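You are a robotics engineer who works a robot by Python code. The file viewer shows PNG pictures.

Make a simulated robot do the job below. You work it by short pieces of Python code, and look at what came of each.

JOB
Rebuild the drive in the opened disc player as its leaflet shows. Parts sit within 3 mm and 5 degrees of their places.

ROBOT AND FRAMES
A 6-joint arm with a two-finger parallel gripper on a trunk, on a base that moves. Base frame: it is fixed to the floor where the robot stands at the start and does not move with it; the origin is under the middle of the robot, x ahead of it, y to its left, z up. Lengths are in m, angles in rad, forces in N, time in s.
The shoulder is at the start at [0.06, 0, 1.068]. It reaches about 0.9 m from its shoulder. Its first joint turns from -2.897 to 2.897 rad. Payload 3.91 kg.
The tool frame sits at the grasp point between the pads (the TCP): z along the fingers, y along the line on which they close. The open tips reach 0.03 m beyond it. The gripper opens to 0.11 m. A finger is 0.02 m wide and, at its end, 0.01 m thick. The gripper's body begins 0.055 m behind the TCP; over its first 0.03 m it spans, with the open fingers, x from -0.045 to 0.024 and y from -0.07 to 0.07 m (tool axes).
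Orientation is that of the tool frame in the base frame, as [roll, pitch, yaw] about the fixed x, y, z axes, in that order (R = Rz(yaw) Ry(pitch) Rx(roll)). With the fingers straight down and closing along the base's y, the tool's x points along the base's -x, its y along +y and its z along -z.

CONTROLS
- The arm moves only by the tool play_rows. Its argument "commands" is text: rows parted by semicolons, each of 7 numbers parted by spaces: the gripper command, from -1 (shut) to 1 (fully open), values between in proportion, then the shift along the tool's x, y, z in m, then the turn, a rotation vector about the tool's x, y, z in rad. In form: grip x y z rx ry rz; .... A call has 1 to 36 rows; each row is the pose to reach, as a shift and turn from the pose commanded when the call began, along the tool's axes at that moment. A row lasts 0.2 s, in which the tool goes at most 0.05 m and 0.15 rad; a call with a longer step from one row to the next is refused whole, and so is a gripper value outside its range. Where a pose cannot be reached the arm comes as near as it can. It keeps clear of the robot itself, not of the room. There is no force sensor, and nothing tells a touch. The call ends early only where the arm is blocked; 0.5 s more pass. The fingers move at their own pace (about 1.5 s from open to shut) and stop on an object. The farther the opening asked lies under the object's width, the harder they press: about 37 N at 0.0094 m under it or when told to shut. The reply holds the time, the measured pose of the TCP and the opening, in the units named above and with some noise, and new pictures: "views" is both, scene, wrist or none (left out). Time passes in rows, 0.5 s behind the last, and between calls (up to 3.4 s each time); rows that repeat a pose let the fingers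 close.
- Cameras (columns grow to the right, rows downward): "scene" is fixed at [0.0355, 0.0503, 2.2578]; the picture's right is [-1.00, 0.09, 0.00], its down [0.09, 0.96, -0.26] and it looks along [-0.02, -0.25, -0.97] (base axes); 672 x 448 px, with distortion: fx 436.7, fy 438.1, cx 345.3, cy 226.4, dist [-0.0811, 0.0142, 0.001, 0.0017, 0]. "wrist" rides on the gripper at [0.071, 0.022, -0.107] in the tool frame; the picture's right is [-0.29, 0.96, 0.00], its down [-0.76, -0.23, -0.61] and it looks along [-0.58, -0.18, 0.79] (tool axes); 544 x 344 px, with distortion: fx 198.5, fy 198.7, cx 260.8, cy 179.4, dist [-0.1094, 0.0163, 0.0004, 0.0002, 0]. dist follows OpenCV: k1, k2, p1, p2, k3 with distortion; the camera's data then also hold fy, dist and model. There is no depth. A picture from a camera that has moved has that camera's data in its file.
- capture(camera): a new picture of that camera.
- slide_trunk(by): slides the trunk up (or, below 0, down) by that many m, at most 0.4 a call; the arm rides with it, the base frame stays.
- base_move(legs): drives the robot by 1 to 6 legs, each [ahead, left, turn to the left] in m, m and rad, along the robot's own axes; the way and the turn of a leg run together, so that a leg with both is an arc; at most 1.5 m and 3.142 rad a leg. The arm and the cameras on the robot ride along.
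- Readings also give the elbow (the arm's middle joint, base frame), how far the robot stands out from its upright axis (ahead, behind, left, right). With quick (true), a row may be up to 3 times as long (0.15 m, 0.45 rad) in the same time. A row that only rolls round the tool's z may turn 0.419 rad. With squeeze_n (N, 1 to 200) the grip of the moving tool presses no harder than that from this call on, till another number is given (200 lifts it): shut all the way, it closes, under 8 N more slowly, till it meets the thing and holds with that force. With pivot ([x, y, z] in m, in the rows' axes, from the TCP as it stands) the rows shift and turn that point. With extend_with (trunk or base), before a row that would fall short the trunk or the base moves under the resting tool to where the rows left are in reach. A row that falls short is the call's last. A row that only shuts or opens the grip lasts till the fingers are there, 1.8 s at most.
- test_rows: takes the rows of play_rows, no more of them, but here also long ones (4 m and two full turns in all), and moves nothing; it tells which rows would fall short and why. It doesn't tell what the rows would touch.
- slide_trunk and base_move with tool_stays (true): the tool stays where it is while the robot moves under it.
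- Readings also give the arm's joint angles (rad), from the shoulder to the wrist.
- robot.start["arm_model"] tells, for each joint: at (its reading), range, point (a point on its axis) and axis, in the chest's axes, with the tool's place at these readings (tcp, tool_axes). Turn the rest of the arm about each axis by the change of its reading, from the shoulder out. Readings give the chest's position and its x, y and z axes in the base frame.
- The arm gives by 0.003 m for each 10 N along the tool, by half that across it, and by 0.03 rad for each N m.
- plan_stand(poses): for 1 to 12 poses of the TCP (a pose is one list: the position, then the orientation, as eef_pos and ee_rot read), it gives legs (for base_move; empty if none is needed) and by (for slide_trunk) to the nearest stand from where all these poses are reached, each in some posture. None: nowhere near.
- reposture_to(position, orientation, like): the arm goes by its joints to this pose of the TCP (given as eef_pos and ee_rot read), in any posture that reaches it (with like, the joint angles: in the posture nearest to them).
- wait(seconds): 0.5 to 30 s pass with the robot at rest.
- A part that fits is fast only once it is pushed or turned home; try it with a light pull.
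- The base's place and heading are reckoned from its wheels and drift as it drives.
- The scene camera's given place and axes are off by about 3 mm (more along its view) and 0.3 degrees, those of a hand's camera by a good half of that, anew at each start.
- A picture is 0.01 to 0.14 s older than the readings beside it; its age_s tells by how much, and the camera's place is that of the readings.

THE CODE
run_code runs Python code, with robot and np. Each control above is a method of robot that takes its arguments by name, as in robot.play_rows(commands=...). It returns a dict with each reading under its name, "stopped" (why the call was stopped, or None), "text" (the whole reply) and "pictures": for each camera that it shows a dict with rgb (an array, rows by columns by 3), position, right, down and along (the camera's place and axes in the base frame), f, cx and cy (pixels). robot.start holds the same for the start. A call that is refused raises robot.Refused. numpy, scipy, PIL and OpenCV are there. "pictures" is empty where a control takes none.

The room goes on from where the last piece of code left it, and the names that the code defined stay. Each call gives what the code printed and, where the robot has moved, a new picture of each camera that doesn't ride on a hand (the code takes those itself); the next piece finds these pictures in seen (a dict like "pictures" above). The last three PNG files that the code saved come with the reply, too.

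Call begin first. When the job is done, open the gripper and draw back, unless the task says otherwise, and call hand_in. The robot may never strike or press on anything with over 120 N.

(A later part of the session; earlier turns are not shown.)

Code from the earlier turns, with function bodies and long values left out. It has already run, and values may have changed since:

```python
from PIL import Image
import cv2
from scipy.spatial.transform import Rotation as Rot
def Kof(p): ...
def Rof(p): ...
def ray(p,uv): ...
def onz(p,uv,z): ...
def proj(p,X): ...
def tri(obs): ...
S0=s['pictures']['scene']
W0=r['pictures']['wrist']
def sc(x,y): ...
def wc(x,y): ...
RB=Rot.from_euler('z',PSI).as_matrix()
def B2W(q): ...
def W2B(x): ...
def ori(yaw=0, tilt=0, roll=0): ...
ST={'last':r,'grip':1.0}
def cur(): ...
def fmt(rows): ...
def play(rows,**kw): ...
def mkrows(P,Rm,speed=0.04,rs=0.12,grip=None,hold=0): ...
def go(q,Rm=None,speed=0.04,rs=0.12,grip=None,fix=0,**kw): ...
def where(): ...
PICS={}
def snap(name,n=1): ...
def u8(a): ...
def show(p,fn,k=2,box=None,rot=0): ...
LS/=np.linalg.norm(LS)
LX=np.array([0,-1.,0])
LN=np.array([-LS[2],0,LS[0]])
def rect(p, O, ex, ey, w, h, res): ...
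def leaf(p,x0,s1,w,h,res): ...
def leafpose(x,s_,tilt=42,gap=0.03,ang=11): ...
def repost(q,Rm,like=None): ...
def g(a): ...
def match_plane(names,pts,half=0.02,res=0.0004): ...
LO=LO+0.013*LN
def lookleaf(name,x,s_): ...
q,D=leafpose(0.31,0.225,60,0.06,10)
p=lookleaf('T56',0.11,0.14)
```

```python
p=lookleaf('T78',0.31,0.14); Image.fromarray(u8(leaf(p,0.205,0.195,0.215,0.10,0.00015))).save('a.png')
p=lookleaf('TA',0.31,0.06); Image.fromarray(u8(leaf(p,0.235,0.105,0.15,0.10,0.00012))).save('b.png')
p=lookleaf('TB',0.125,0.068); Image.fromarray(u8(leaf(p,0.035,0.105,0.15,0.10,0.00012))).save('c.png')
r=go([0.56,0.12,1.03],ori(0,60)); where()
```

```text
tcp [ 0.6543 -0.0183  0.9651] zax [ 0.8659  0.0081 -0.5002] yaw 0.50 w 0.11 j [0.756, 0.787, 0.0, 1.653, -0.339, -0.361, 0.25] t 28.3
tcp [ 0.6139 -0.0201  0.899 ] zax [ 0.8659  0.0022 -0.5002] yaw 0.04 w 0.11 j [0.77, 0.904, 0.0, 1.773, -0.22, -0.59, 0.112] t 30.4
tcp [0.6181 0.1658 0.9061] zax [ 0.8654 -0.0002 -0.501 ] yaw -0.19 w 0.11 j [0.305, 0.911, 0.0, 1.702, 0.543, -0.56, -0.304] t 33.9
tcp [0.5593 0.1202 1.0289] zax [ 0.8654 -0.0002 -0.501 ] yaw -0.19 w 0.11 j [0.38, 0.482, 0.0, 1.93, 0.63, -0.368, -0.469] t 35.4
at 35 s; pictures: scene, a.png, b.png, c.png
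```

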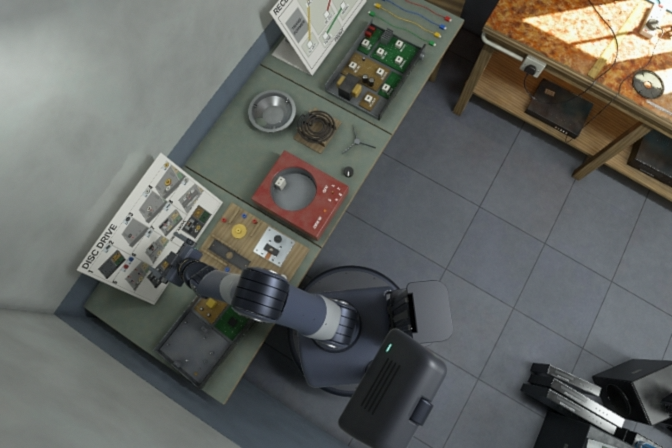

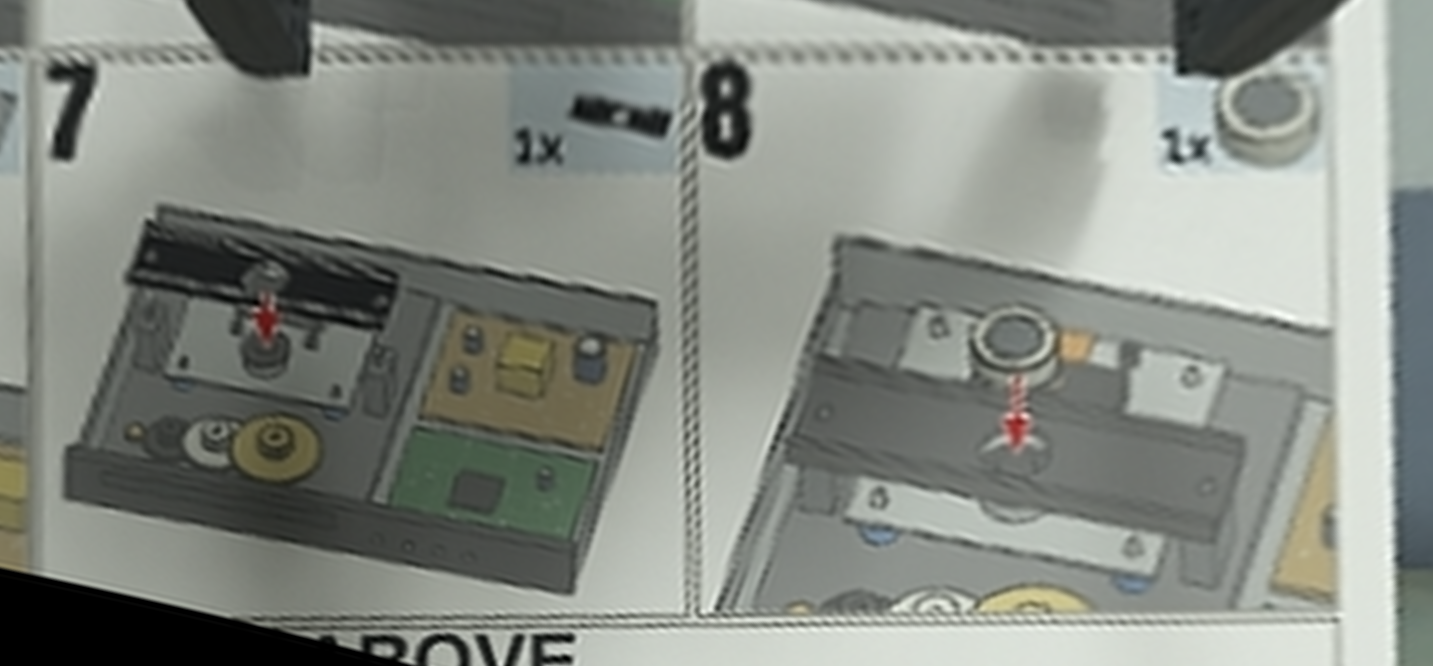

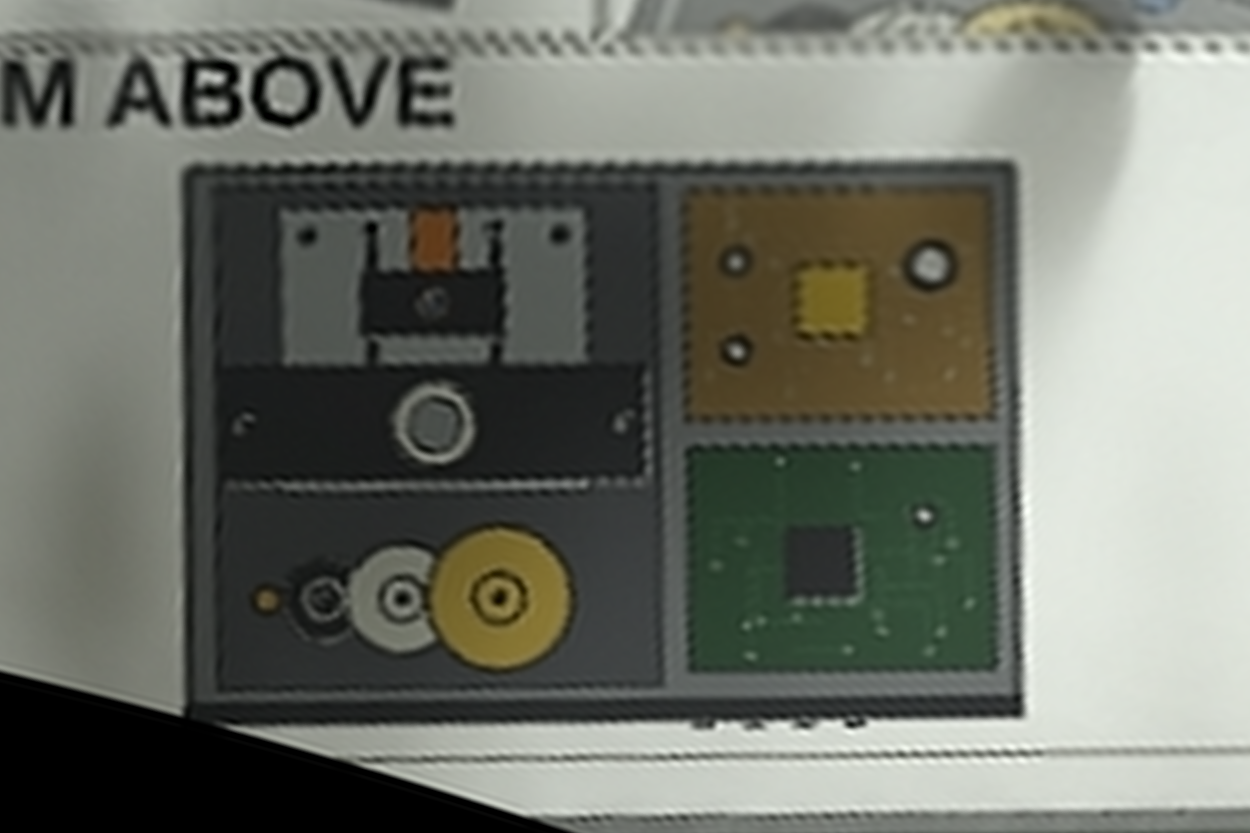

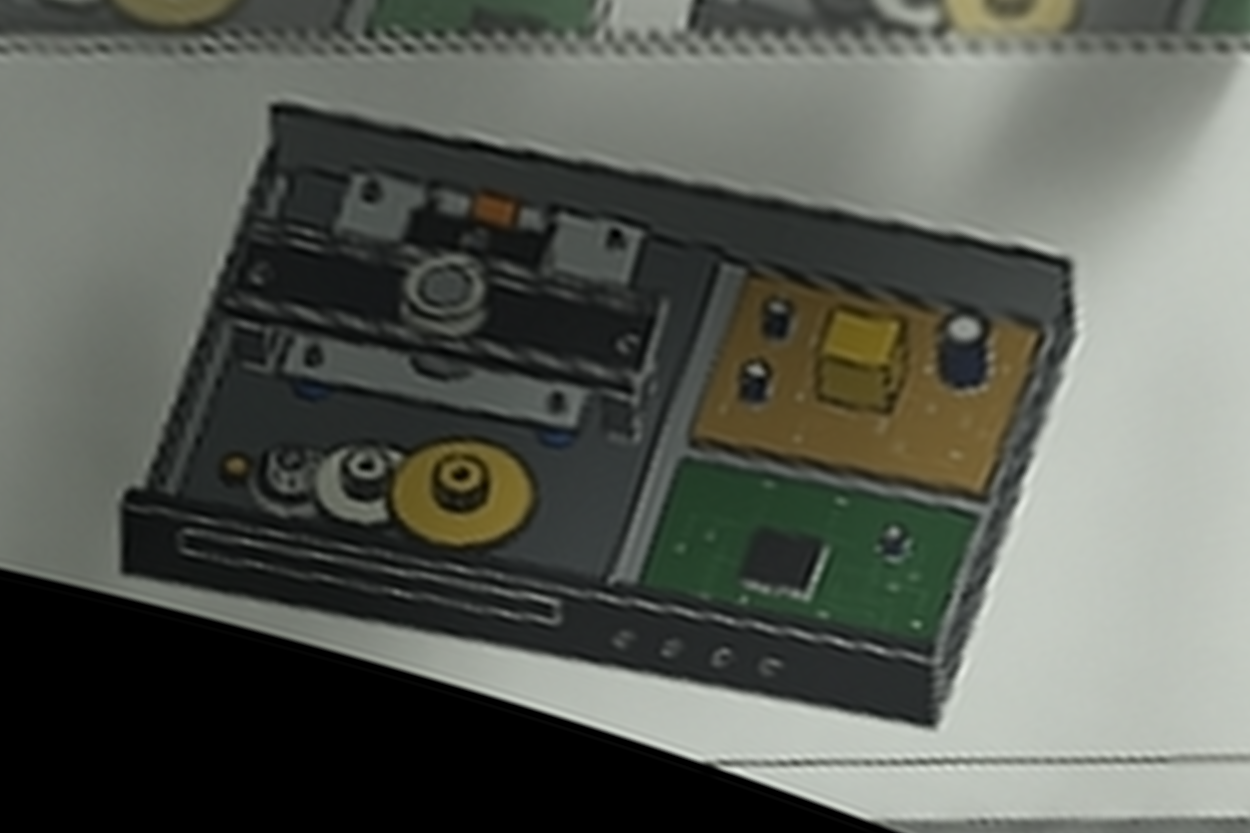

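```python
r=go([0.50,0.12,1.05],ori(0,60)); where()
r=repost([0.45,0.15,1.0],ori(0,0),[0.35,0.4,0,1.7,0,1.0,0.3]); where()
def settle(t=0.5): ST['last']=robot.wait(seconds=t)
def look(name,q,Rm,n=2):
    r=go(q,Rm); assert 'out of reach' not in r['text'], r['text']
    settle(); where(); return snap(name,n)
def top(p,u0,v0,hu,hv,z,res):
    # top view centred (u0,v0): up=+u, left=+v
    return rect(p,np.array([u0+hu,v0+hv,z]),np.array([0,-1.,0]),np.array([-1.,0,0]),2*hv,2*hu,res)
p=look('P0',[0.38,0.27,0.93],ori(0,0)); show(p,'a.png',2,rot=180)
p=look('B0',[0.36,-0.02,0.93],ori(0,0)); show(p,'b.png',2,rot=180)
p=look('B1',[0.50,-0.02,0.93],ori(0,0)); show(p,'c.png',2,rot=180)
```

```text
tcp [0.5015 0.1213 1.0503] zax [ 0.8654 -0.0002 -0.501 ] yaw -0.19 w 0.11 j [0.328, 0.314, 0.0, 2.089, 0.75, -0.386, -0.555] t 36.8
tcp [0.4508 0.1499 1.001 ] zax [-0.001   0.0016 -1.    ] yaw -0.24 w 0.11 j [0.353, 0.489, 0.0, 1.618, 0.002, 1.035, 0.279] t 39.1
tcp [0.3794 0.2702 0.9292] zax [-0.002  -0.0016 -1.    ] yaw 0.33 w 0.11 j [0.01, 0.599, 0.0, 1.721, 0.002, 0.824, 0.613] t 41.0
tcp [ 0.3571 -0.0197  0.929 ] zax [ 0.003  -0.0006 -1.    ] yaw -0.13 w 0.11 j [0.805, 0.419, 0.0, 2.028, -0.002, 0.691, -0.171] t 43.7
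tcp [ 0.5002 -0.0206  0.9317] zax [ 0.001  -0.0006 -1.    ] yaw -0.13 w 0.11 j [0.75, 0.691, 0.0, 1.545, -0.002, 0.904, -0.119] t 45.6
at 46 s; pictures: scene, a.png, b.png, c.png
```

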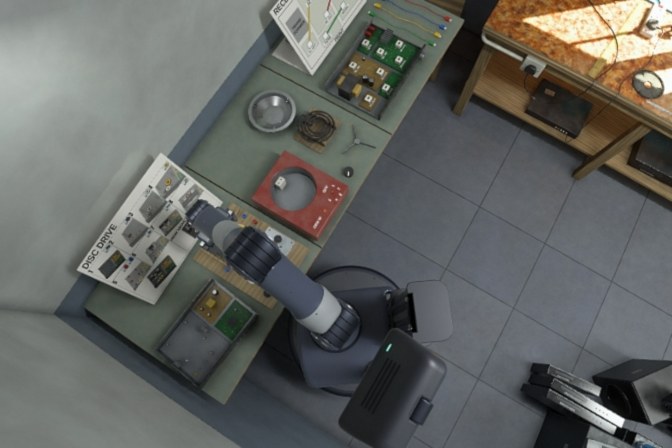

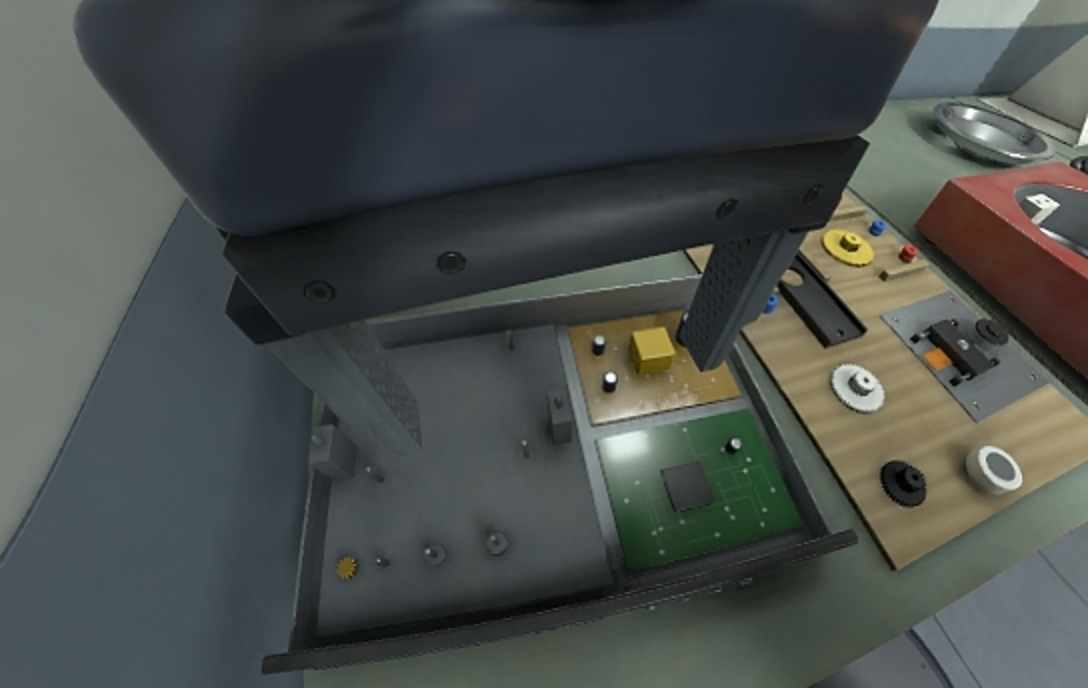

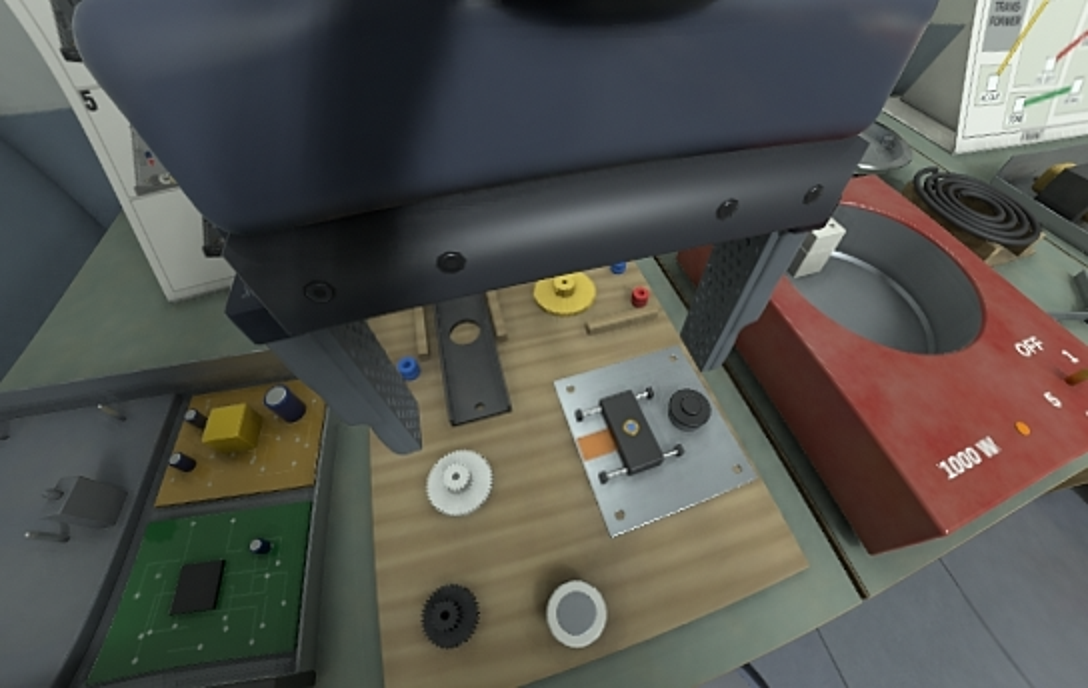

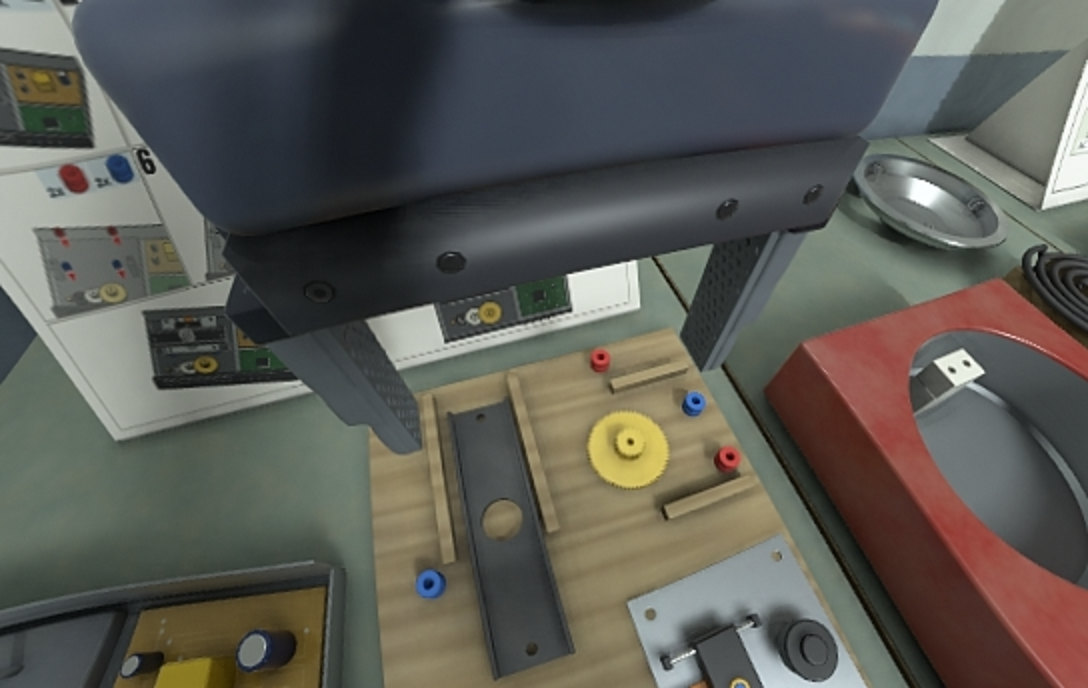

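```python
def wr(x,y): return (543-((x+.5)/2-.5),343-((y+.5)/2-.5))
def T(*obs):
    X,e=tri([(PICS[n],np.array(wr(x,y))) for n,x,y in obs]); return W2B(X),np.abs(e).max().round(2)
print('white',T(('P0',866,381),('B0',455,475)))
print('black',T(('P0',914,477),('B0',444,615)))
print('clamp',T(('P0',998,466),('B0',577,614)))
print('yellow',T(('P0',851,238),('B0',565,284),('B1',630,441)))
print('cap',T(('P0',735,444),('B0',257,546)))
print('bigcap',T(('B1',254,648),('B0',278,397)))
print('dot',T(('P0',661,552),('B0',134,646)))
print('corner',T(('P0',895,568),('B0',807,567)))
print('deckhole',T(('B1',650,613),('B0',570,388)))
print('peg',T(('P0',559,400),('B0',46,495)))
print('bridgehole',T(('B1',531,649),('B0',479,406)))
print('blue',T(('B1',429,583),('B0',407,366)))
print('red',T(('B1',730,457),('B0',641,293)))
print('front corner',T(('P0',857,531),('B0',316,686)))
Image.fromarray(u8(top(PICS['P0'],0.40,0.27,0.13,0.18,0.775,0.0003))).save('a.png')
```

```text
white (array([0.3727, 0.0445, 0.7994]), np.float64(1.04))
black (array([0.3029, 0.0617, 0.799 ]), np.float64(0.38))
clamp (array([ 0.2852, -0.0033,  0.8004]), np.float64(0.18))
yellow (array([ 0.5083, -0.0656,  0.7962]), np.float64(0.48))
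cap (array([0.3623, 0.164 , 0.798 ]), np.float64(0.17))
bigcap (array([0.4529, 0.1525, 0.8107]), np.float64(0.16))
dot (array([0.3235, 0.2331, 0.792 ]), np.float64(4.32))
corner (array([ 0.1342, -0.646 , -0.1674]), np.float64(9.0))
deckhole (array([ 0.4165, -0.0414,  0.7883]), np.float64(0.34))
peg (array([0.4063, 0.2673, 0.836 ]), np.float64(0.24))
bridgehole (array([0.4197, 0.0228, 0.791 ]), np.float64(0.27))
blue (array([0.464 , 0.0678, 0.7951]), np.float64(0.36))
red (array([ 0.4781, -0.1214,  0.7977]), np.float64(0.02))
front corner (array([0.289 , 0.1251, 0.8046]), np.float64(2.05))
at 46 s; pictures: a.png
```

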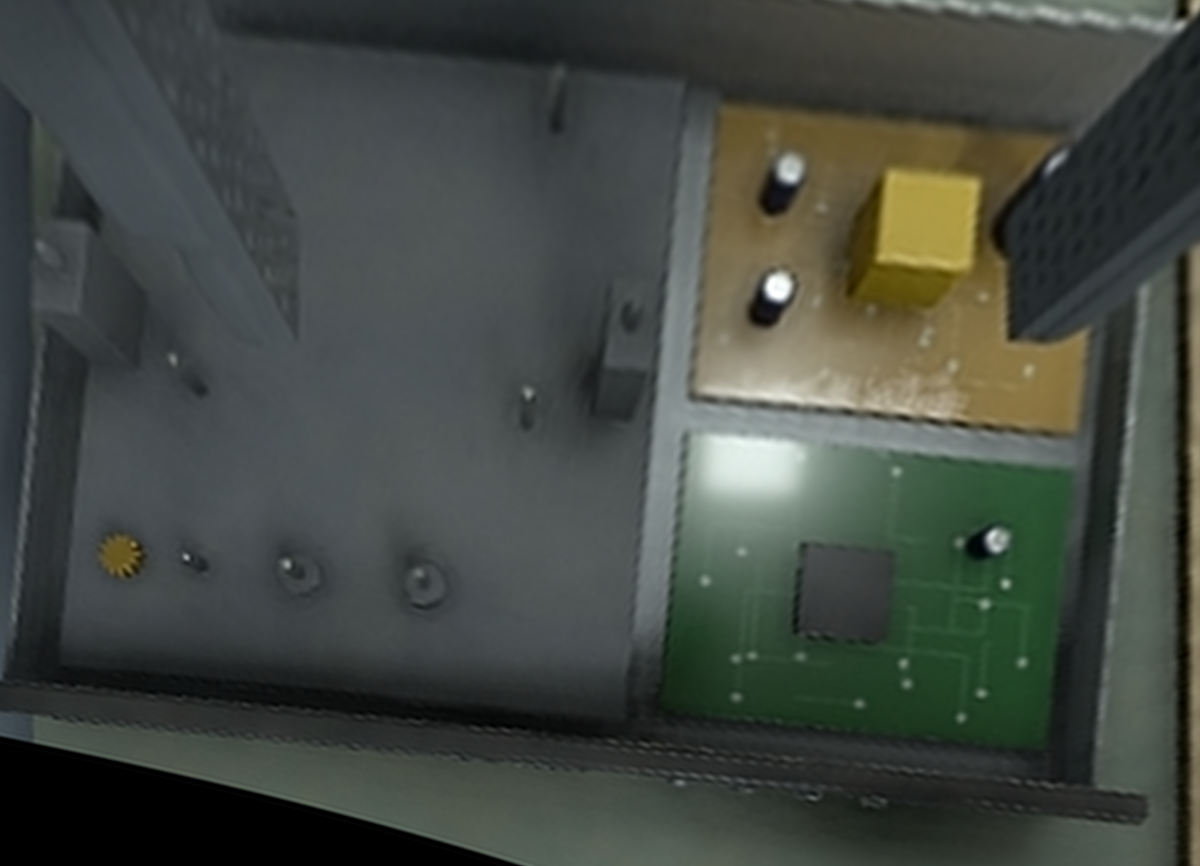

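```python
def viewpose(c,yaw,tilt=0,D=0.11,xo=0.02,yo=0.0):
    Rm=ori(yaw,tilt); Rb=RB.T@Rm
    return np.array(c)-Rb@np.array([xo,yo,D]),Rm
go([0.42,0.15,0.95],ori(0,0))
cG=[0.36,0.20,0.782]
for i,(yaw,tilt) in enumerate([(0,0),(-50,0),(-100,0),(-50,15),(0,-15),(50,0),(100,0),(140,0),(180,0),(140,15),(90,-15)]):
    q,Rm=viewpose(cG,yaw,tilt,0.115 if tilt==0 else 0.125)
    look('C%d'%i,q,Rm)
ims=[u8(top(PICS['C%d'%i],0.36,0.19,0.06,0.07,0.782,0.0004)) for i in range(11)]
ims.append(ims[0]*0)
Image.fromarray(np.vstack([np.hstack(ims[k*4:k*4+4]) for k in range(3)])).save('a.png')
```

```text
tcp [0.3795 0.198  0.8964] zax [-0.      0.0016 -1.    ] yaw 0.16 w 0.11 j [0.173, 0.604, 0.0, 1.864, 0.005, 0.672, 0.447] t 48.6
tcp [0.3724 0.1863 0.8975] zax [-0.0031  0.0013 -1.    ] yaw -50.09 w 0.11 j [0.194, 0.585, 0.0, 1.899, 0.002, 0.66, 1.307] t 51.4
tcp [0.3574 0.1808 0.8973] zax [-0.0004  0.0011 -1.    ] yaw -100.17 w 0.11 j [0.194, 0.557, 0.0, 1.958, 0.002, 0.623, 2.182] t 53.9
tcp [0.3505 0.2094 0.9073] zax [ 0.1654 -0.1981 -0.9661] yaw -49.58 w 0.11 j [-0.045, 0.552, 0.0, 1.946, -0.424, 0.682, 1.878] t 56.5
tcp [0.4138 0.1984 0.8981] zax [-0.2532 -0.002  -0.9674] yaw -0.59 w 0.11 j [0.253, 0.752, 0.0, 1.593, 0.108, 1.038, 0.318] t 59.3
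tcp [0.3706 0.2165 0.8979] zax [-0.0077  0.0026 -1.    ] yaw 50.07 w 0.11 j [0.12, 0.604, 0.0, 1.859, 0.01, 0.681, -0.374] t 62.0
tcp [0.3562 0.219  0.8962] zax [ 0.0114  0.0021 -0.9999] yaw 100.26 w 0.11 j [0.089, 0.586, 0.0, 1.904, -0.007, 0.642, -1.206] t 64.6
tcp [0.345  0.2133 0.8964] zax [-0.0072 -0.0039 -1.    ] yaw 139.85 w 0.11 j [0.089, 0.569, 0.0, 1.932, 0.003, 0.649, -1.904] t 66.7
tcp [0.3416 0.1994 0.8984] zax [ 0.003  -0.0006 -1.    ] yaw -179.92 w 0.11 j [0.117, 0.546, 0.0, 1.976, -0.002, 0.616, -2.628] t 69.0
tcp [0.3683 0.1915 0.9066] zax [-0.1983  0.1681 -0.9656] yaw 139.85 w 0.11 j [0.302, 0.618, 0.0, 1.822, 0.297, 0.86, -2.327] t 71.2
tcp [0.3605 0.2526 0.8984] zax [ 0.0017 -0.258  -0.9661] yaw 90.24 w 0.11 j [-0.086, 0.689, 0.0, 1.719, -0.25, 0.916, -0.691] t 74.0
at 74 s; pictures: scene, a.png
```

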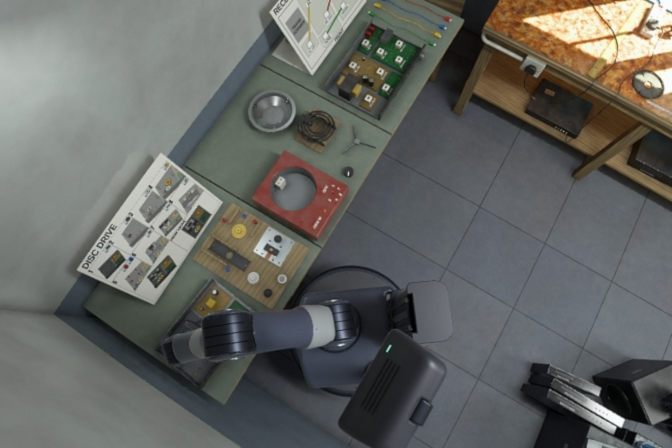

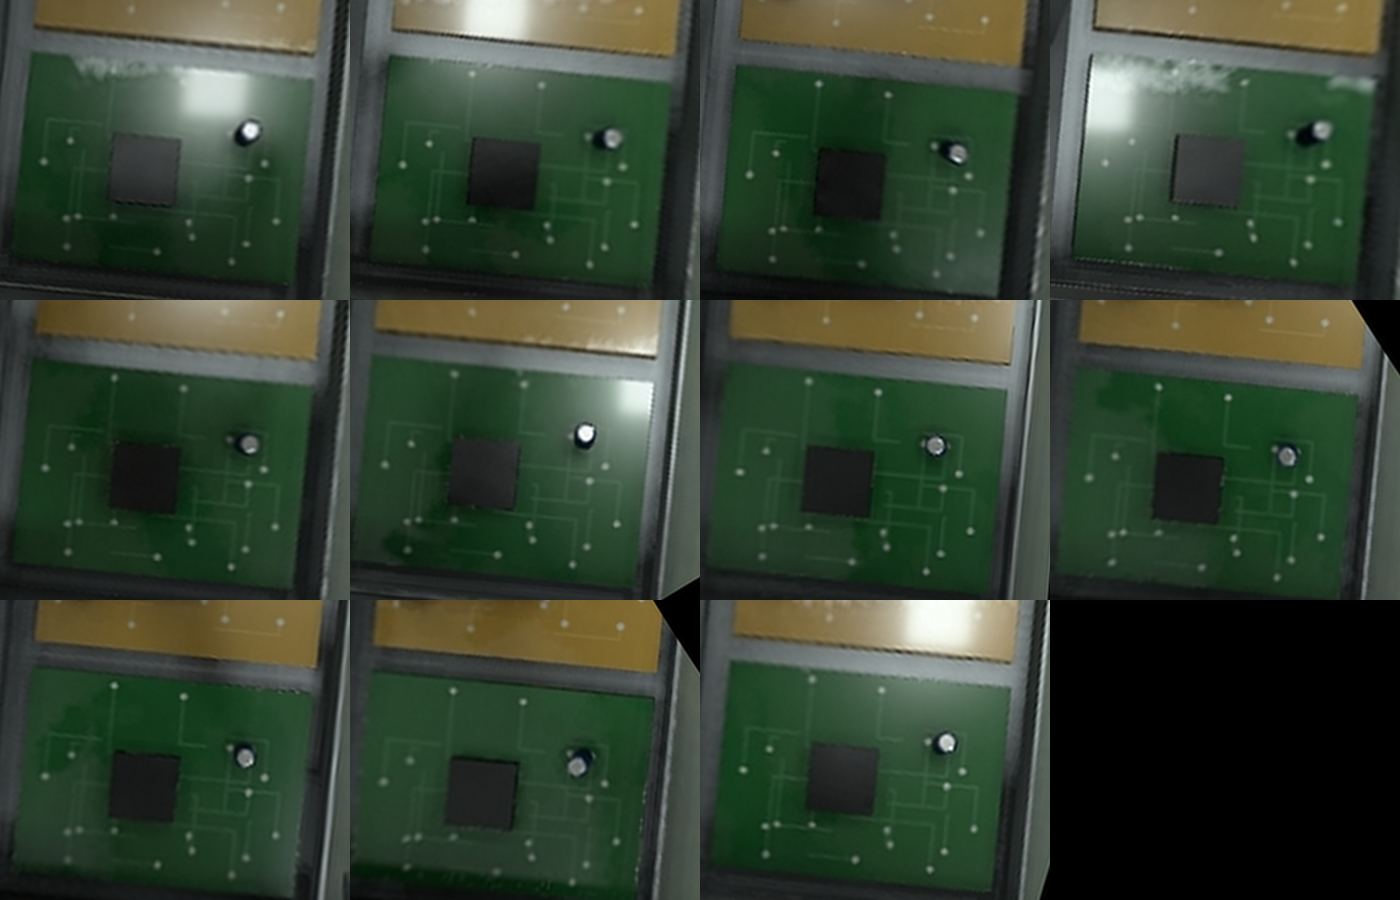

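```python
from scipy import ndimage as ndi
from scipy.optimize import least_squares
from scipy.spatial import cKDTree
def dots(p,u0=0.36,v0=0.19,hu=0.07,hv=0.075,z=0.782,res=0.0002):
    im=top(p,u0,v0,hu,hv,z,res); gr=im[...,0]
    d=ndi.gaussian_filter(gr,4)-ndi.gaussian_filter(gr,10)
    mx=(d==ndi.maximum_filter(d,15))&(d>9)
    out=[]
    for i,j in zip(*np.nonzero(mx)):
        if min(i,j)<15 or i>d.shape[0]-16 or j>d.shape[1]-16: continue
        w=np.clip(d[i-8:i+9,j-8:j+9]-0.4*d[i,j],0,None); yy,xx=np.mgrid[-8:9,-8:9]
        ii=i+(w*yy).sum()/w.sum(); jj=j+(w*xx).sum()/w.sum()
        out.append([u0+hu-(ii+.5)*res,v0+hv-(jj+.5)*res,z])
    return np.array(out)
# reference dots from view C4 (tile coordinates)
refpx=np.array([(114,378),(184,388),(71,447),(45,468),(67,524),(79,521),(68,552),(157,557),(189,527),(192,542),(231,567),(245,549),(275,527),(248,484),(263,469),(130,325),(226,315),(280,318)],float)
refpx[:,1]-=300
REF=np.stack([0.42-(refpx[:,1]+.5)*0.0004,0.26-(refpx[:,0]+.5)*0.0004],1)[:15]
OBS=[]
names=['C%d'%i for i in range(11)]+['P0','B0']
for n in names:
    D=dots(PICS[n]); t=cKDTree(D[:,:2]); best=(0,)
    for du in np.arange(-.01,.01,.0005):
        for dv in np.arange(-.01,.01,.0005):
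            dd,ii=t.query(REF+[du,dv]); sc_=np.exp(-(dd/.001)**2).sum()
            if sc_>best[0]: best=(sc_,dd,ii,du,dv)
    ok=best[1]<0.0013
    print(n,ok.sum(),round(best[3],4),round(best[4],4))
    for k in np.nonzero(ok)[0]: OBS.append((n,k,proj(PICS[n],B2W(D[best[2][k]]))[0]))
def corr(p,x):
    q=dict(p); R=Rof(p); q['position']=np.array(p['position'])+R@x[:3]; R2=R@Rot.from_rotvec(x[3:6]).as_matrix()
    q['right'],q['down'],q['along']=R2.T; return q
def resid(x,use=None):
    P={n:corr(PICS[n],x) for n in names}; X=np.c_[x[7:].reshape(-1,2),np.full(len(REF),x[6])]@RB.T
    return np.concatenate([proj(P[n],X[k])[0]-uv for n,k,uv in OBS]+[x[:3]/0.003*0.3,x[3:6]/0.005*0.3])
x0=np.r_[np.zeros(6),0.782,REF.ravel()]
sol=least_squares(resid,x0,loss='soft_l1',f_scale=0.4,x_scale=1e-3)
print(sol.x[:7]); e=resid(sol.x)[:-6].reshape(-1,2); print('rms',e.std())
for n in names:
    m=[i for i,o in enumerate(OBS) if o[0]==n]; print(n,e[m].mean(0).round(2),e[m].std(0).round(2))
```

```text
C0 14 0.0025 0.0
C1 15 0.001 -0.003
C2 15 -0.0025 -0.002
C3 15 0.002 -0.0045
C4 15 0.0 0.0
C5 15 0.001 0.004
C6 15 -0.0015 0.002
C7 15 -0.004 0.002
C8 15 -0.003 0.0
C9 15 -0.0055 0.0045
C10 15 -0.001 0.001
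P0 15 0.0015 -0.002
B0 15 0.003 0.007
[-0.0016 -0.002  -0.0017 -0.0067  0.0028 -0.0001  0.7902]
rms 0.535731883558985
C0 [-0.1  -0.19] [0.05 0.12]
C1 [-0.03 -0.76] [0.07 0.16]
C2 [1.14 0.57] [0.1  0.07]
C3 [0.41 0.1 ] [0.11 0.06]
C4 [-0.04 -0.25] [0.19 0.13]
C5 [-1.1 -0.8] [0.11 0.07]
C6 [-0.04  1.23] [0.06 0.07]
C7 [-0.38 -0.11] [0.07 0.05]
C8 [0.03 1.  ] [0.06 0.08]
C9 [-0.13 -0.26] [0.06 0.05]
C10 [0.2  0.13] [0.05 0.05]
P0 [0.13 0.09] [0.09 0.18]
B0 [-0.01  0.01] [0.19 0.06]
at 74 s; pictures: none, as the robot has not moved
```

```python
XC=sol.x[:6].copy(); DOTS=np.c_[sol.x[7:].reshape(-1,2),np.full(len(REF),sol.x[6])]
for n in names:
    p=PICS[n]; P=corr(p,XC)
    d=np.array([W2B(onz(P,uv,DOTS[0,2]))-DOTS[k] for nn,k,uv in OBS if nn==n]).mean(0)
    Rb=RB.T@p['R']
    print(n,'world err mm',(d[:2]*1e3).round(2),'zax',Rb[:2,2].round(4),'cam in tool',p['R'].T@(p['position']-p['tcp']),p['R'].T@p['along'])
def doterr(p):
    P=corr(p,XC); D=dots(P,z=DOTS[0,2]); dd,ii=cKDTree(D[:,:2]).query(DOTS[:,:2]); ok=dd<0.004
    e=(D[ii]-DOTS)[ok]; m=np.median(e,0); k=np.linalg.norm(e-m,axis=1)<0.0006
    return e[k].mean(0)[:2]*1e3,k.sum()
go([0.38,0.22,0.92],ori(0,0))
base=np.array([0.38,0.2,0.897])
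for d in [(0,0,0),(0,0,0),(0.01,0,0),(0,0,0),(-0.01,0,0),(0,0,0),(0,0.01,0),(0,0,0),(0,-0.01,0),(0,0,0),(0,0,0.02),(0,0,0),(0,0,-0.01),(0,0,0)]:
    go(base+d,ori(0,0)); settle(); p=snap('tmp',1); e,k=doterr(p)
    print(d,'pos err',((W2B(p['tcp'])-base-d)*1e3).round(1),'zax',(RB.T@p['R'])[:2,2].round(4),'dots',e.round(2),k,ST['last']['joint angles'])
```

```text
C0 world err mm [0.21 0.05] zax [-0.      0.0016] cam in tool [ 0.0711  0.0227 -0.1092] [-0.5807 -0.1739  0.7953]
C1 world err mm [ 0.29 -0.73] zax [-0.0031  0.0013] cam in tool [ 0.0714  0.0225 -0.1076] [-0.5834 -0.1764  0.7927]
C2 world err mm [-0.79  1.14] zax [-0.0004  0.0011] cam in tool [ 0.0714  0.0201 -0.1066] [-0.5801 -0.175   0.7955]
C3 world err mm [-0.46 -0.06] zax [ 0.1654 -0.1981] cam in tool [ 0.0721  0.0225 -0.1081] [-0.5829 -0.1774  0.7929]
C4 world err mm [ 0.25 -0.03] zax [-0.2532 -0.002 ] cam in tool [ 0.073   0.0233 -0.1067] [-0.5821 -0.1757  0.794 ]
C5 world err mm [0.04 1.35] zax [-0.0077  0.0026] cam in tool [ 0.0696  0.0232 -0.1079] [-0.5833 -0.1772  0.7927]
C6 world err mm [-0.13 -1.24] zax [0.0114 0.0021] cam in tool [ 0.0709  0.0211 -0.1072] [-0.5817 -0.1748  0.7943]
C7 world err mm [-0.41 -0.13] zax [-0.0072 -0.0039] cam in tool [ 0.0706  0.0204 -0.1088] [-0.5827 -0.176   0.7932]
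C8 world err mm [ 1.12 -0.28] zax [ 0.003  -0.0006] cam in tool [ 0.0708  0.0199 -0.1058] [-0.5816 -0.1749  0.7944]
C9 world err mm [-0.32  0.19] zax [-0.1983  0.1681] cam in tool [ 0.0701  0.0203 -0.1075] [-0.5815 -0.1763  0.7943]
C10 world err mm [ 0.18 -0.19] zax [ 0.0017 -0.258 ] cam in tool [ 0.0704  0.0222 -0.1079] [-0.582  -0.1787  0.7933]
P0 world err mm [-0.13 -0.11] zax [-0.002  -0.0016] cam in tool [ 0.0721  0.0237 -0.1084] [-0.5811 -0.1765  0.7945]
B0 world err mm [-0.    0.02] zax [ 0.003  -0.0006] cam in tool [ 0.0706  0.0223 -0.1076] [-0.5818 -0.1778  0.7938]
(0, 0, 0) pos err [0.3 0.6 0.2] zax [-0.003  -0.0066] dots [-0.21 -0.49] 15 [0.164, 0.611, 0.0, 1.854, -0.007, 0.682, 0.471]
(0, 0, 0) pos err [ 1.3 -0.9 -1. ] zax [ 0.005  -0.0036] dots [0.48 0.78] 15 [0.166, 0.607, 0.0, 1.861, -0.007, 0.67, 0.461]
(0.01, 0, 0) pos err [0.  0.2 0.6] zax [0.     0.0046] dots [-0.3   0.79] 15 [0.182, 0.621, 0.0, 1.829, 0.005, 0.689, 0.445]
(0, 0, 0) pos err [-0.9 -1.5  1.4] zax [0.     0.0046] dots [-0.04  1.21] 15 [0.171, 0.604, 0.0, 1.862, 0.007, 0.674, 0.454]
(-0.01, 0, 0) pos err [-0.1  0.3 -1.3] zax [ 0.004  -0.0036] dots [0.04 0.82] 14 [0.152, 0.597, 0.0, 1.887, -0.009, 0.656, 0.485]
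(0, 0, 0) pos err [ 0.3 -0.2 -0.1] zax [-0.002   0.0016] dots [0.06 0.02] 15 [0.171, 0.609, 0.0, 1.857, 0.005, 0.675, 0.456]
(0, 0.01, 0) pos err [ 1.   0.7 -0.7] zax [-0.002   0.0016] dots [-0.68 -1.31] 14 [0.147, 0.616, 0.0, 1.841, 0.005, 0.682, 0.48]
(0, 0, 0) pos err [-1.5 -0.5  0.7] zax [-0.002   0.0016] dots [1.1  0.54] 15 [0.169, 0.604, 0.0, 1.862, 0.005, 0.675, 0.457]
(0, -0.01, 0) pos err [-0.3  0.9 -0.2] zax [-0.001  -0.0036] dots [0.32 0.86] 14 [0.188, 0.602, 0.0, 1.871, -0.005, 0.67, 0.44]
(0, 0, 0) pos err [ 0.9 -1.  -0. ] zax [-0.001  -0.0036] dots [ 0.56 -0.98] 15 [0.168, 0.607, 0.0, 1.855, -0.005, 0.679, 0.461]
(0, 0, 0.02) pos err [-0.3  1.5 -0. ] zax [0.006  0.0046] dots [ 0.12 -1.01] 15 [0.168, 0.553, 0.0, 1.855, 0.003, 0.728, 0.461]
(0, 0, 0) pos err [ 0.1 -0.7 -0. ] zax [-0.005  -0.0026] dots [0.3  0.02] 14 [0.169, 0.607, 0.0, 1.857, 0.002, 0.682, 0.459]
code14:11: RuntimeWarning: Mean of empty slice.
  return e[k].mean(0)[:2]*1e3,k.sum()
numpy/_core/_methods.py:136: RuntimeWarning: invalid value encountered in divide
  ret = um.true_divide(
(0, 0, -0.01) pos err [ 0.8 -0.5  0.6] zax [0.001  0.0016] dots [nan nan] 0 [0.169, 0.63, 0.0, 1.864, 0.002, 0.642, 0.459]
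(0, 0, 0) pos err [-0.7  1.3 -0.4] zax [0.001  0.0016] dots [nan nan] 0 [0.168, 0.607, 0.0, 1.862, 0.002, 0.668, 0.461]
at 93 s; pictures: scene
```

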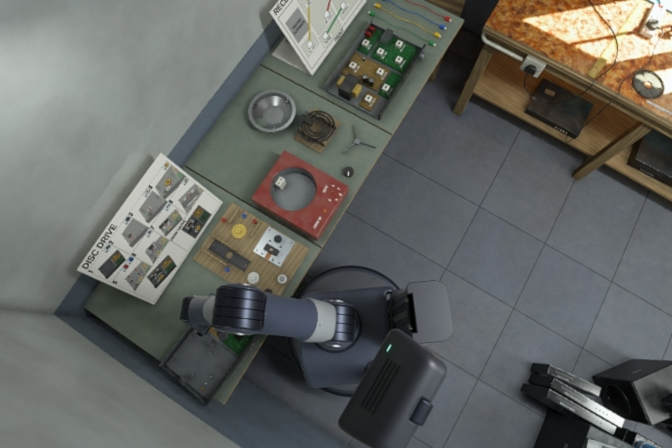

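```python
print(ST['last']['text'])
p=snap('tmp',2); show(p,'a.png',2,rot=180)
go([0.38,0.2,0.96],ori(0,0))
p=look('P1',[0.38,0.27,0.93],ori(0,0)); show(p,'b.png',2,rot=180)
go([0.38,0.0,0.98],ori(0,0))
S1=robot.capture(camera='scene')['pictures']['scene']
a=Image.fromarray(S0['rgb']).crop((130,250,290,420)).resize((640,680),Image.LANCZOS); b=Image.fromarray(S1['rgb']).crop((130,250,290,420)).resize((640,680),Image.LANCZOS)
Image.fromarray(np.hstack([np.array(a),np.array(b)])).save('c.png')
```

```text
time_s: 92.9
eef_pos: [0.4252, -0.0601, 0.8966]
ee_rot: [3.14, 0.001, 2.512]
gripper_width: 0.11
joint angles: [0.168, 0.607, 0.0, 1.862, 0.002, 0.668, 0.461]
elbow: [0.2383, -0.0327, 1.3836]
trunk travel left (down, up): [-0.507, 0.083]
robot x, y, heading: [-0.0012, 0.001, -0.005]
stands out: [0.477, 0.296, 0.296, 0.296]
chest position: [-0.0005, 0.0009, 1.0669]
chest axes: [[1.0, 0.0, -0.0006], [0.0, 1.0, -0.0003], [0.0006, 0.0003, 1.0]]
tcp [0.38   0.2701 0.928 ] zax [ 0.002  -0.0006 -1.    ] yaw -0.02 w 0.11 j [0.012, 0.595, 0.0, 1.724, -0.002, 0.817, 0.618] t 95.2
at 97 s; pictures: scene, a.png, b.png, c.png
```

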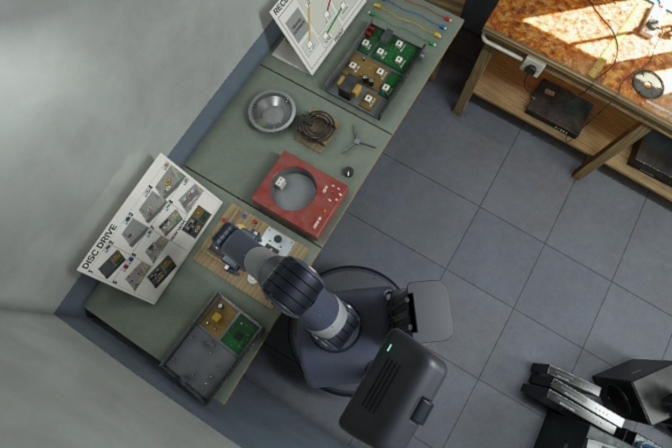

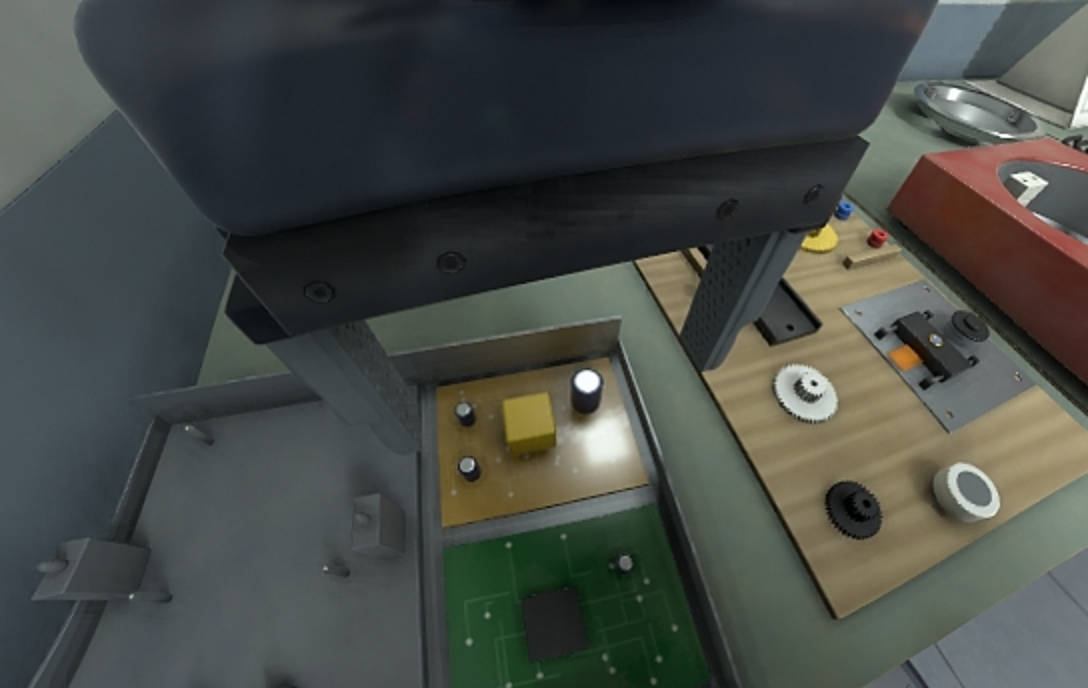

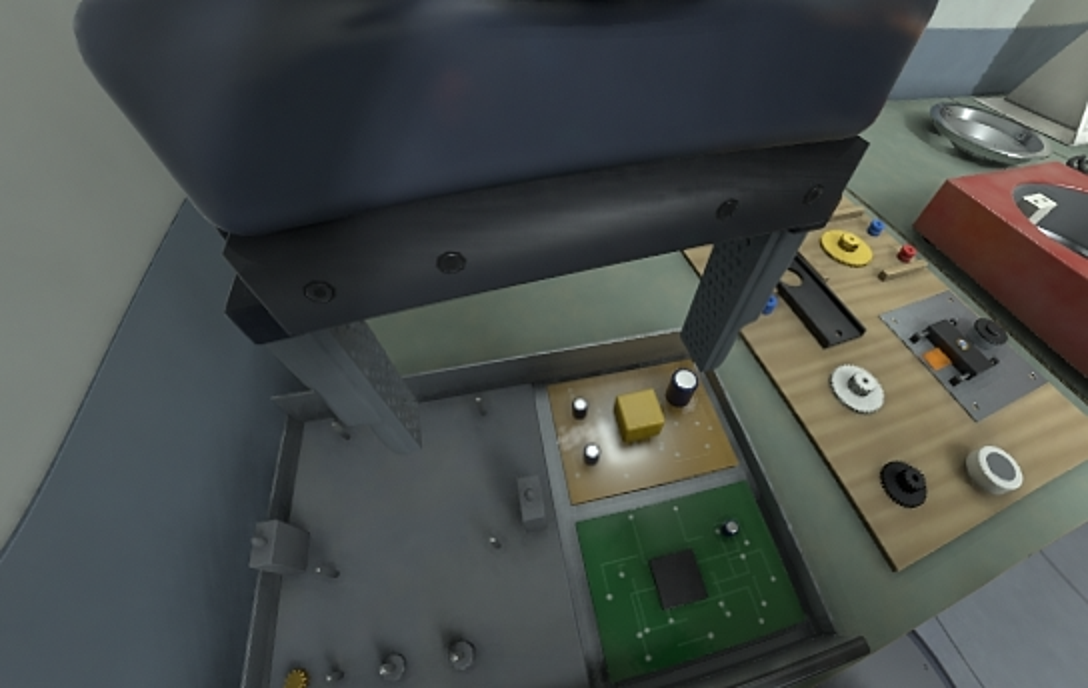

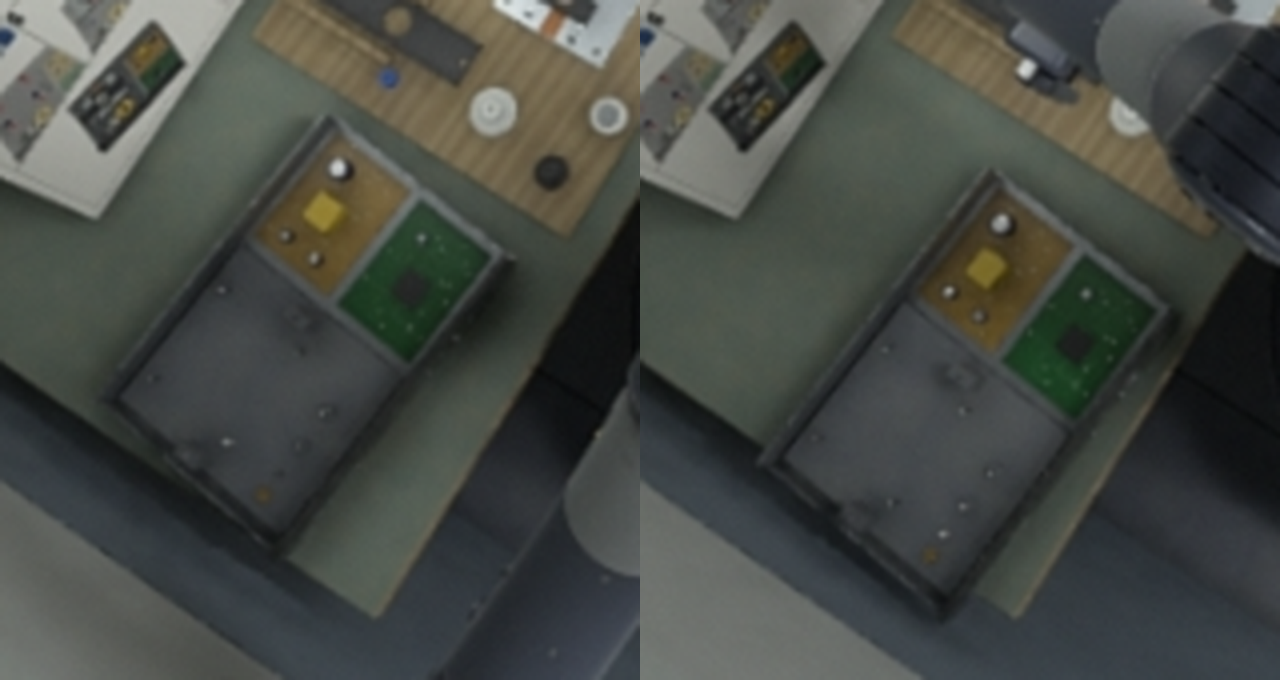

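```python
CMD={'p':cur()[0],'R':cur()[1]}; LOG=[]
def play(rows,**kw):
    txt=fmt(rows); r=robot.play_rows(commands=txt,**kw); ST['last']=r; ST['grip']=rows[-1][0]
    l=np.array([float(x) for x in txt.split(';')[-1].split()])
    if r['stopped'] or 'out of reach' in r['text'] or 'blocked' in r['text']:
        print('STOPPED',r['stopped'],r['text']); CMD['p'],CMD['R']=cur(); LOG.clear(); raise RuntimeError('short')
    CMD['p']=CMD['p']+CMD['R']@l[1:4]; CMD['R']=CMD['R']@Rot.from_rotvec(l[4:7]).as_matrix()
    return r
def mkrows(P,Rm,speed=0.04,rs=0.12,grip=None,hold=0):
    p,R=CMD['p'],CMD['R']; g=ST['grip'] if grip is None else grip
    d=R.T@(P-p); rv=Rot.from_matrix(R.T@Rm).as_rotvec()
    n=int(max(1,np.ceil(np.linalg.norm(d)/speed),np.ceil(np.linalg.norm(rv)/rs)))
    return [[g,*(d*i/n),*(rv*i/n)] for i in range(1,n+1)]+[[g,*d,*rv]]*hold
def go(q,Rm=None,speed=0.04,rs=0.12,grip=None,log=True,hold=1,**kw):
    P=B2W(q)
    if Rm is None: Rm=CMD['R']
    while True:
        rows=mkrows(P,Rm,speed,rs,grip,hold=hold)
        r=play(rows[:36],**kw)
        if len(rows)<=36: break
    if log: LOG.append([CMD['p'].copy(),CMD['R'].copy(),*cur()])
    return r
def cq(): return W2B(CMD['p'])
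def resync(n=60):
    L=LOG[-n:]
    rv=np.mean([Rot.from_matrix(l[3]@l[1].T).as_rotvec() for l in L],0); G=Rot.from_rotvec(rv).as_matrix()
    t=np.mean([l[2]-G@l[0] for l in L],0)
    print('resync rot',rv,'shift here',G@CMD['p']+t-CMD['p'],'n',len(L))
    for l in LOG: l[0]=G@l[0]+t; l[1]=G@l[1]
    CMD['p']=G@CMD['p']+t; CMD['R']=G@CMD['R']
    for p in PICS.values():
        if 'cp' in p and p['epoch']==ST.get('epoch',0): p['cp']=G@p['cp']+t; p['cR']=G@p['cR']
def snap(name,n=1):
    ims=[]
    for i in range(n):
        r=robot.capture(camera='wrist'); p=dict(r['pictures']['wrist']); ims.append(p['rgb'].astype(np.float32))
    p['rgb']=np.mean(ims,0); p['tcp'],p['R']=cur(); p['w']=ST['last']['gripper_width']
    p['cp']=CMD['p'].copy(); p['cR']=CMD['R'].copy(); p['epoch']=ST.get('epoch',0); p['j']=ST['last']['joint angles']; p['chest']=ST['last']['chest position']
    PICS[name]=p; return p
def look(name,q,Rm,n=2,verbose=False):
    r=go(q,Rm); settle()
    if verbose: where()
    return snap(name,n)
Image.fromarray(u8(top(corr(PICS['P1'],XC),0.36,0.29,0.13,0.18,0.7902,0.0003))).save('a.png')
D=dots(corr(PICS['P1'],XC),0.31,0.215,0.07,0.075,0.7902); t=cKDTree(D[:,:2]); best=(0,)
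c=DOTS[:,:2].mean(0)
def R2(a): return np.array([[np.cos(a),-np.sin(a)],[np.sin(a),np.cos(a)]])
for a in np.radians(np.arange(-8,8,1.)):
  for du in np.arange(-.06,-.02,.001):
    for dv in np.arange(0,.05,.001):
        dd,ii=t.query((DOTS[:,:2]-c)@R2(a).T+c+[du,dv]); sc_=np.exp(-(dd/.001)**2).sum()
        if sc_>best[0]: best=(sc_,np.degrees(a),du,dv)
print(best,c)
```

```text
(np.float64(12.896289959393563), np.float64(0.0), np.float64(-0.04299999999999998), np.float64(0.026000000000000002)) [0.3395 0.1954]
at 97 s; pictures: a.png
```

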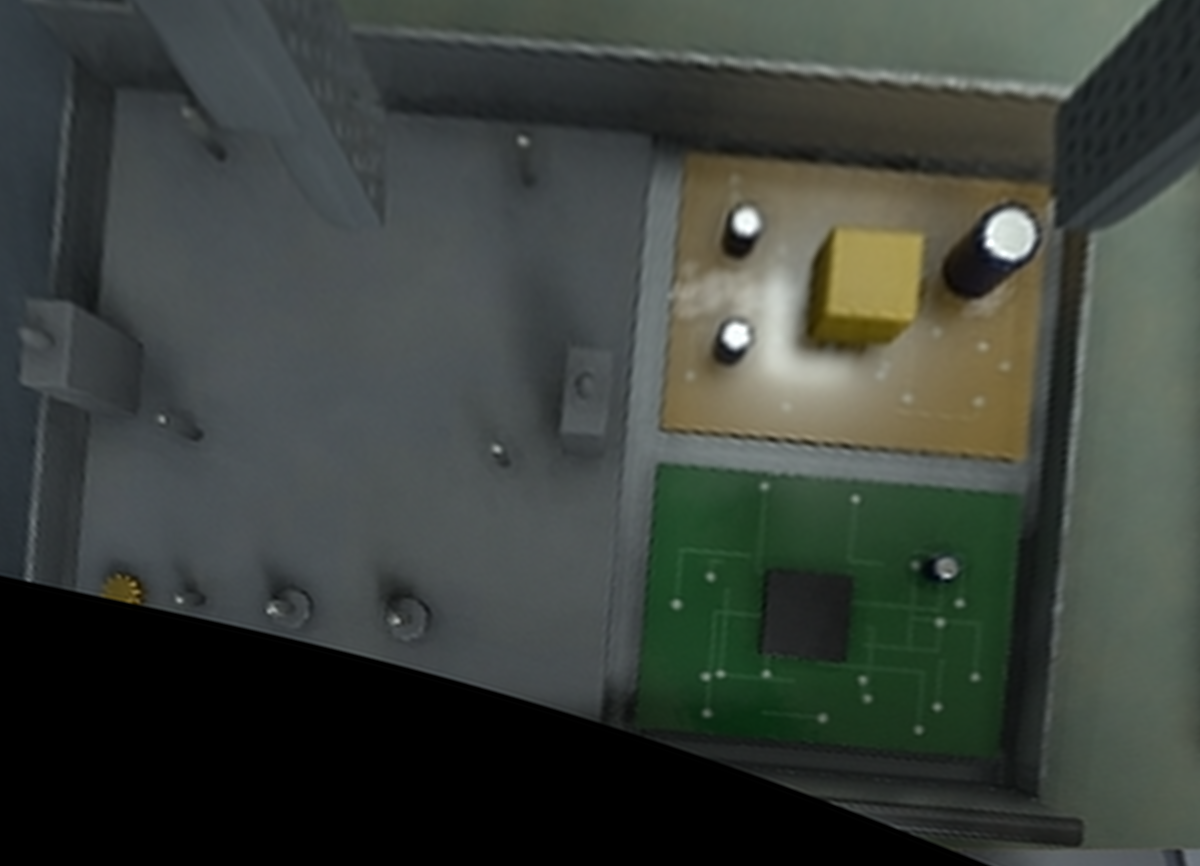

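```python
im=Image.fromarray(S1['rgb']).crop((40,280,400,448)).resize((1440,672),Image.LANCZOS)
a=np.array(im).astype(float); a=255*(a/255)**0.7
a=u8(a).copy()
def drawline(a,p,pts,f,col):
    uv=proj(p,np.array([B2W(q) for q in pts])); uv=np.array([f(*x) for x in uv])
    for x in uv[::1]: cv2.circle(a,(int(x[0]),int(x[1])),1,col,-1)
f=lambda x,y:((x-40+.5)*4-.5,(y-280+.5)*4-.5)
for v,col in [(0.485,(255,0,0)),(0.55,(0,255,0))]:
    drawline(a,S1,[(u,v,0) for u in np.arange(-0.4,0.9,0.03)],f,col)
Image.fromarray(a).save('a.png')
# dado line: planes through camera centres
def plane(p,a,b):
    n=np.cross(ray(p,a),ray(p,b)); n/=np.linalg.norm(n); n=W2B(n); return n,n@W2B(p['position'])
for nm,(n,d) in {'W0':plane(W0,wc(866,2),wc(640,365)),'P1':plane(corr(PICS['P1'],XC),wr(180,210),wr(5,555)),'S':plane(S1,sc(5,752),sc(720,1150))}.items():
    print(nm,n,d,[ (z,round((d-n[2]*z-n[0]*0.35)/n[1],3)) for z in (0.8,0.85,0.9,0.95,1.0)])
```

```text
W0 [ 0.0011 -0.8502 -0.5264] -0.8807161533939633 [(0.8, np.float64(0.541)), (0.85, np.float64(0.51)), (0.9, np.float64(0.479)), (0.95, np.float64(0.448)), (1.0, np.float64(0.417))]
P1 [-0.009   0.5986  0.801 ] 1.0027282555313797 [(0.8, np.float64(0.61)), (0.85, np.float64(0.543)), (0.9, np.float64(0.476)), (0.95, np.float64(0.409)), (1.0, np.float64(0.342))]
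S [-0.0945  0.967   0.2366] 0.593692989400556 [(0.8, np.float64(0.452)), (0.85, np.float64(0.44)), (0.9, np.float64(0.428)), (0.95, np.float64(0.416)), (1.0, np.float64(0.404))]
at 97 s; pictures: a.png
```

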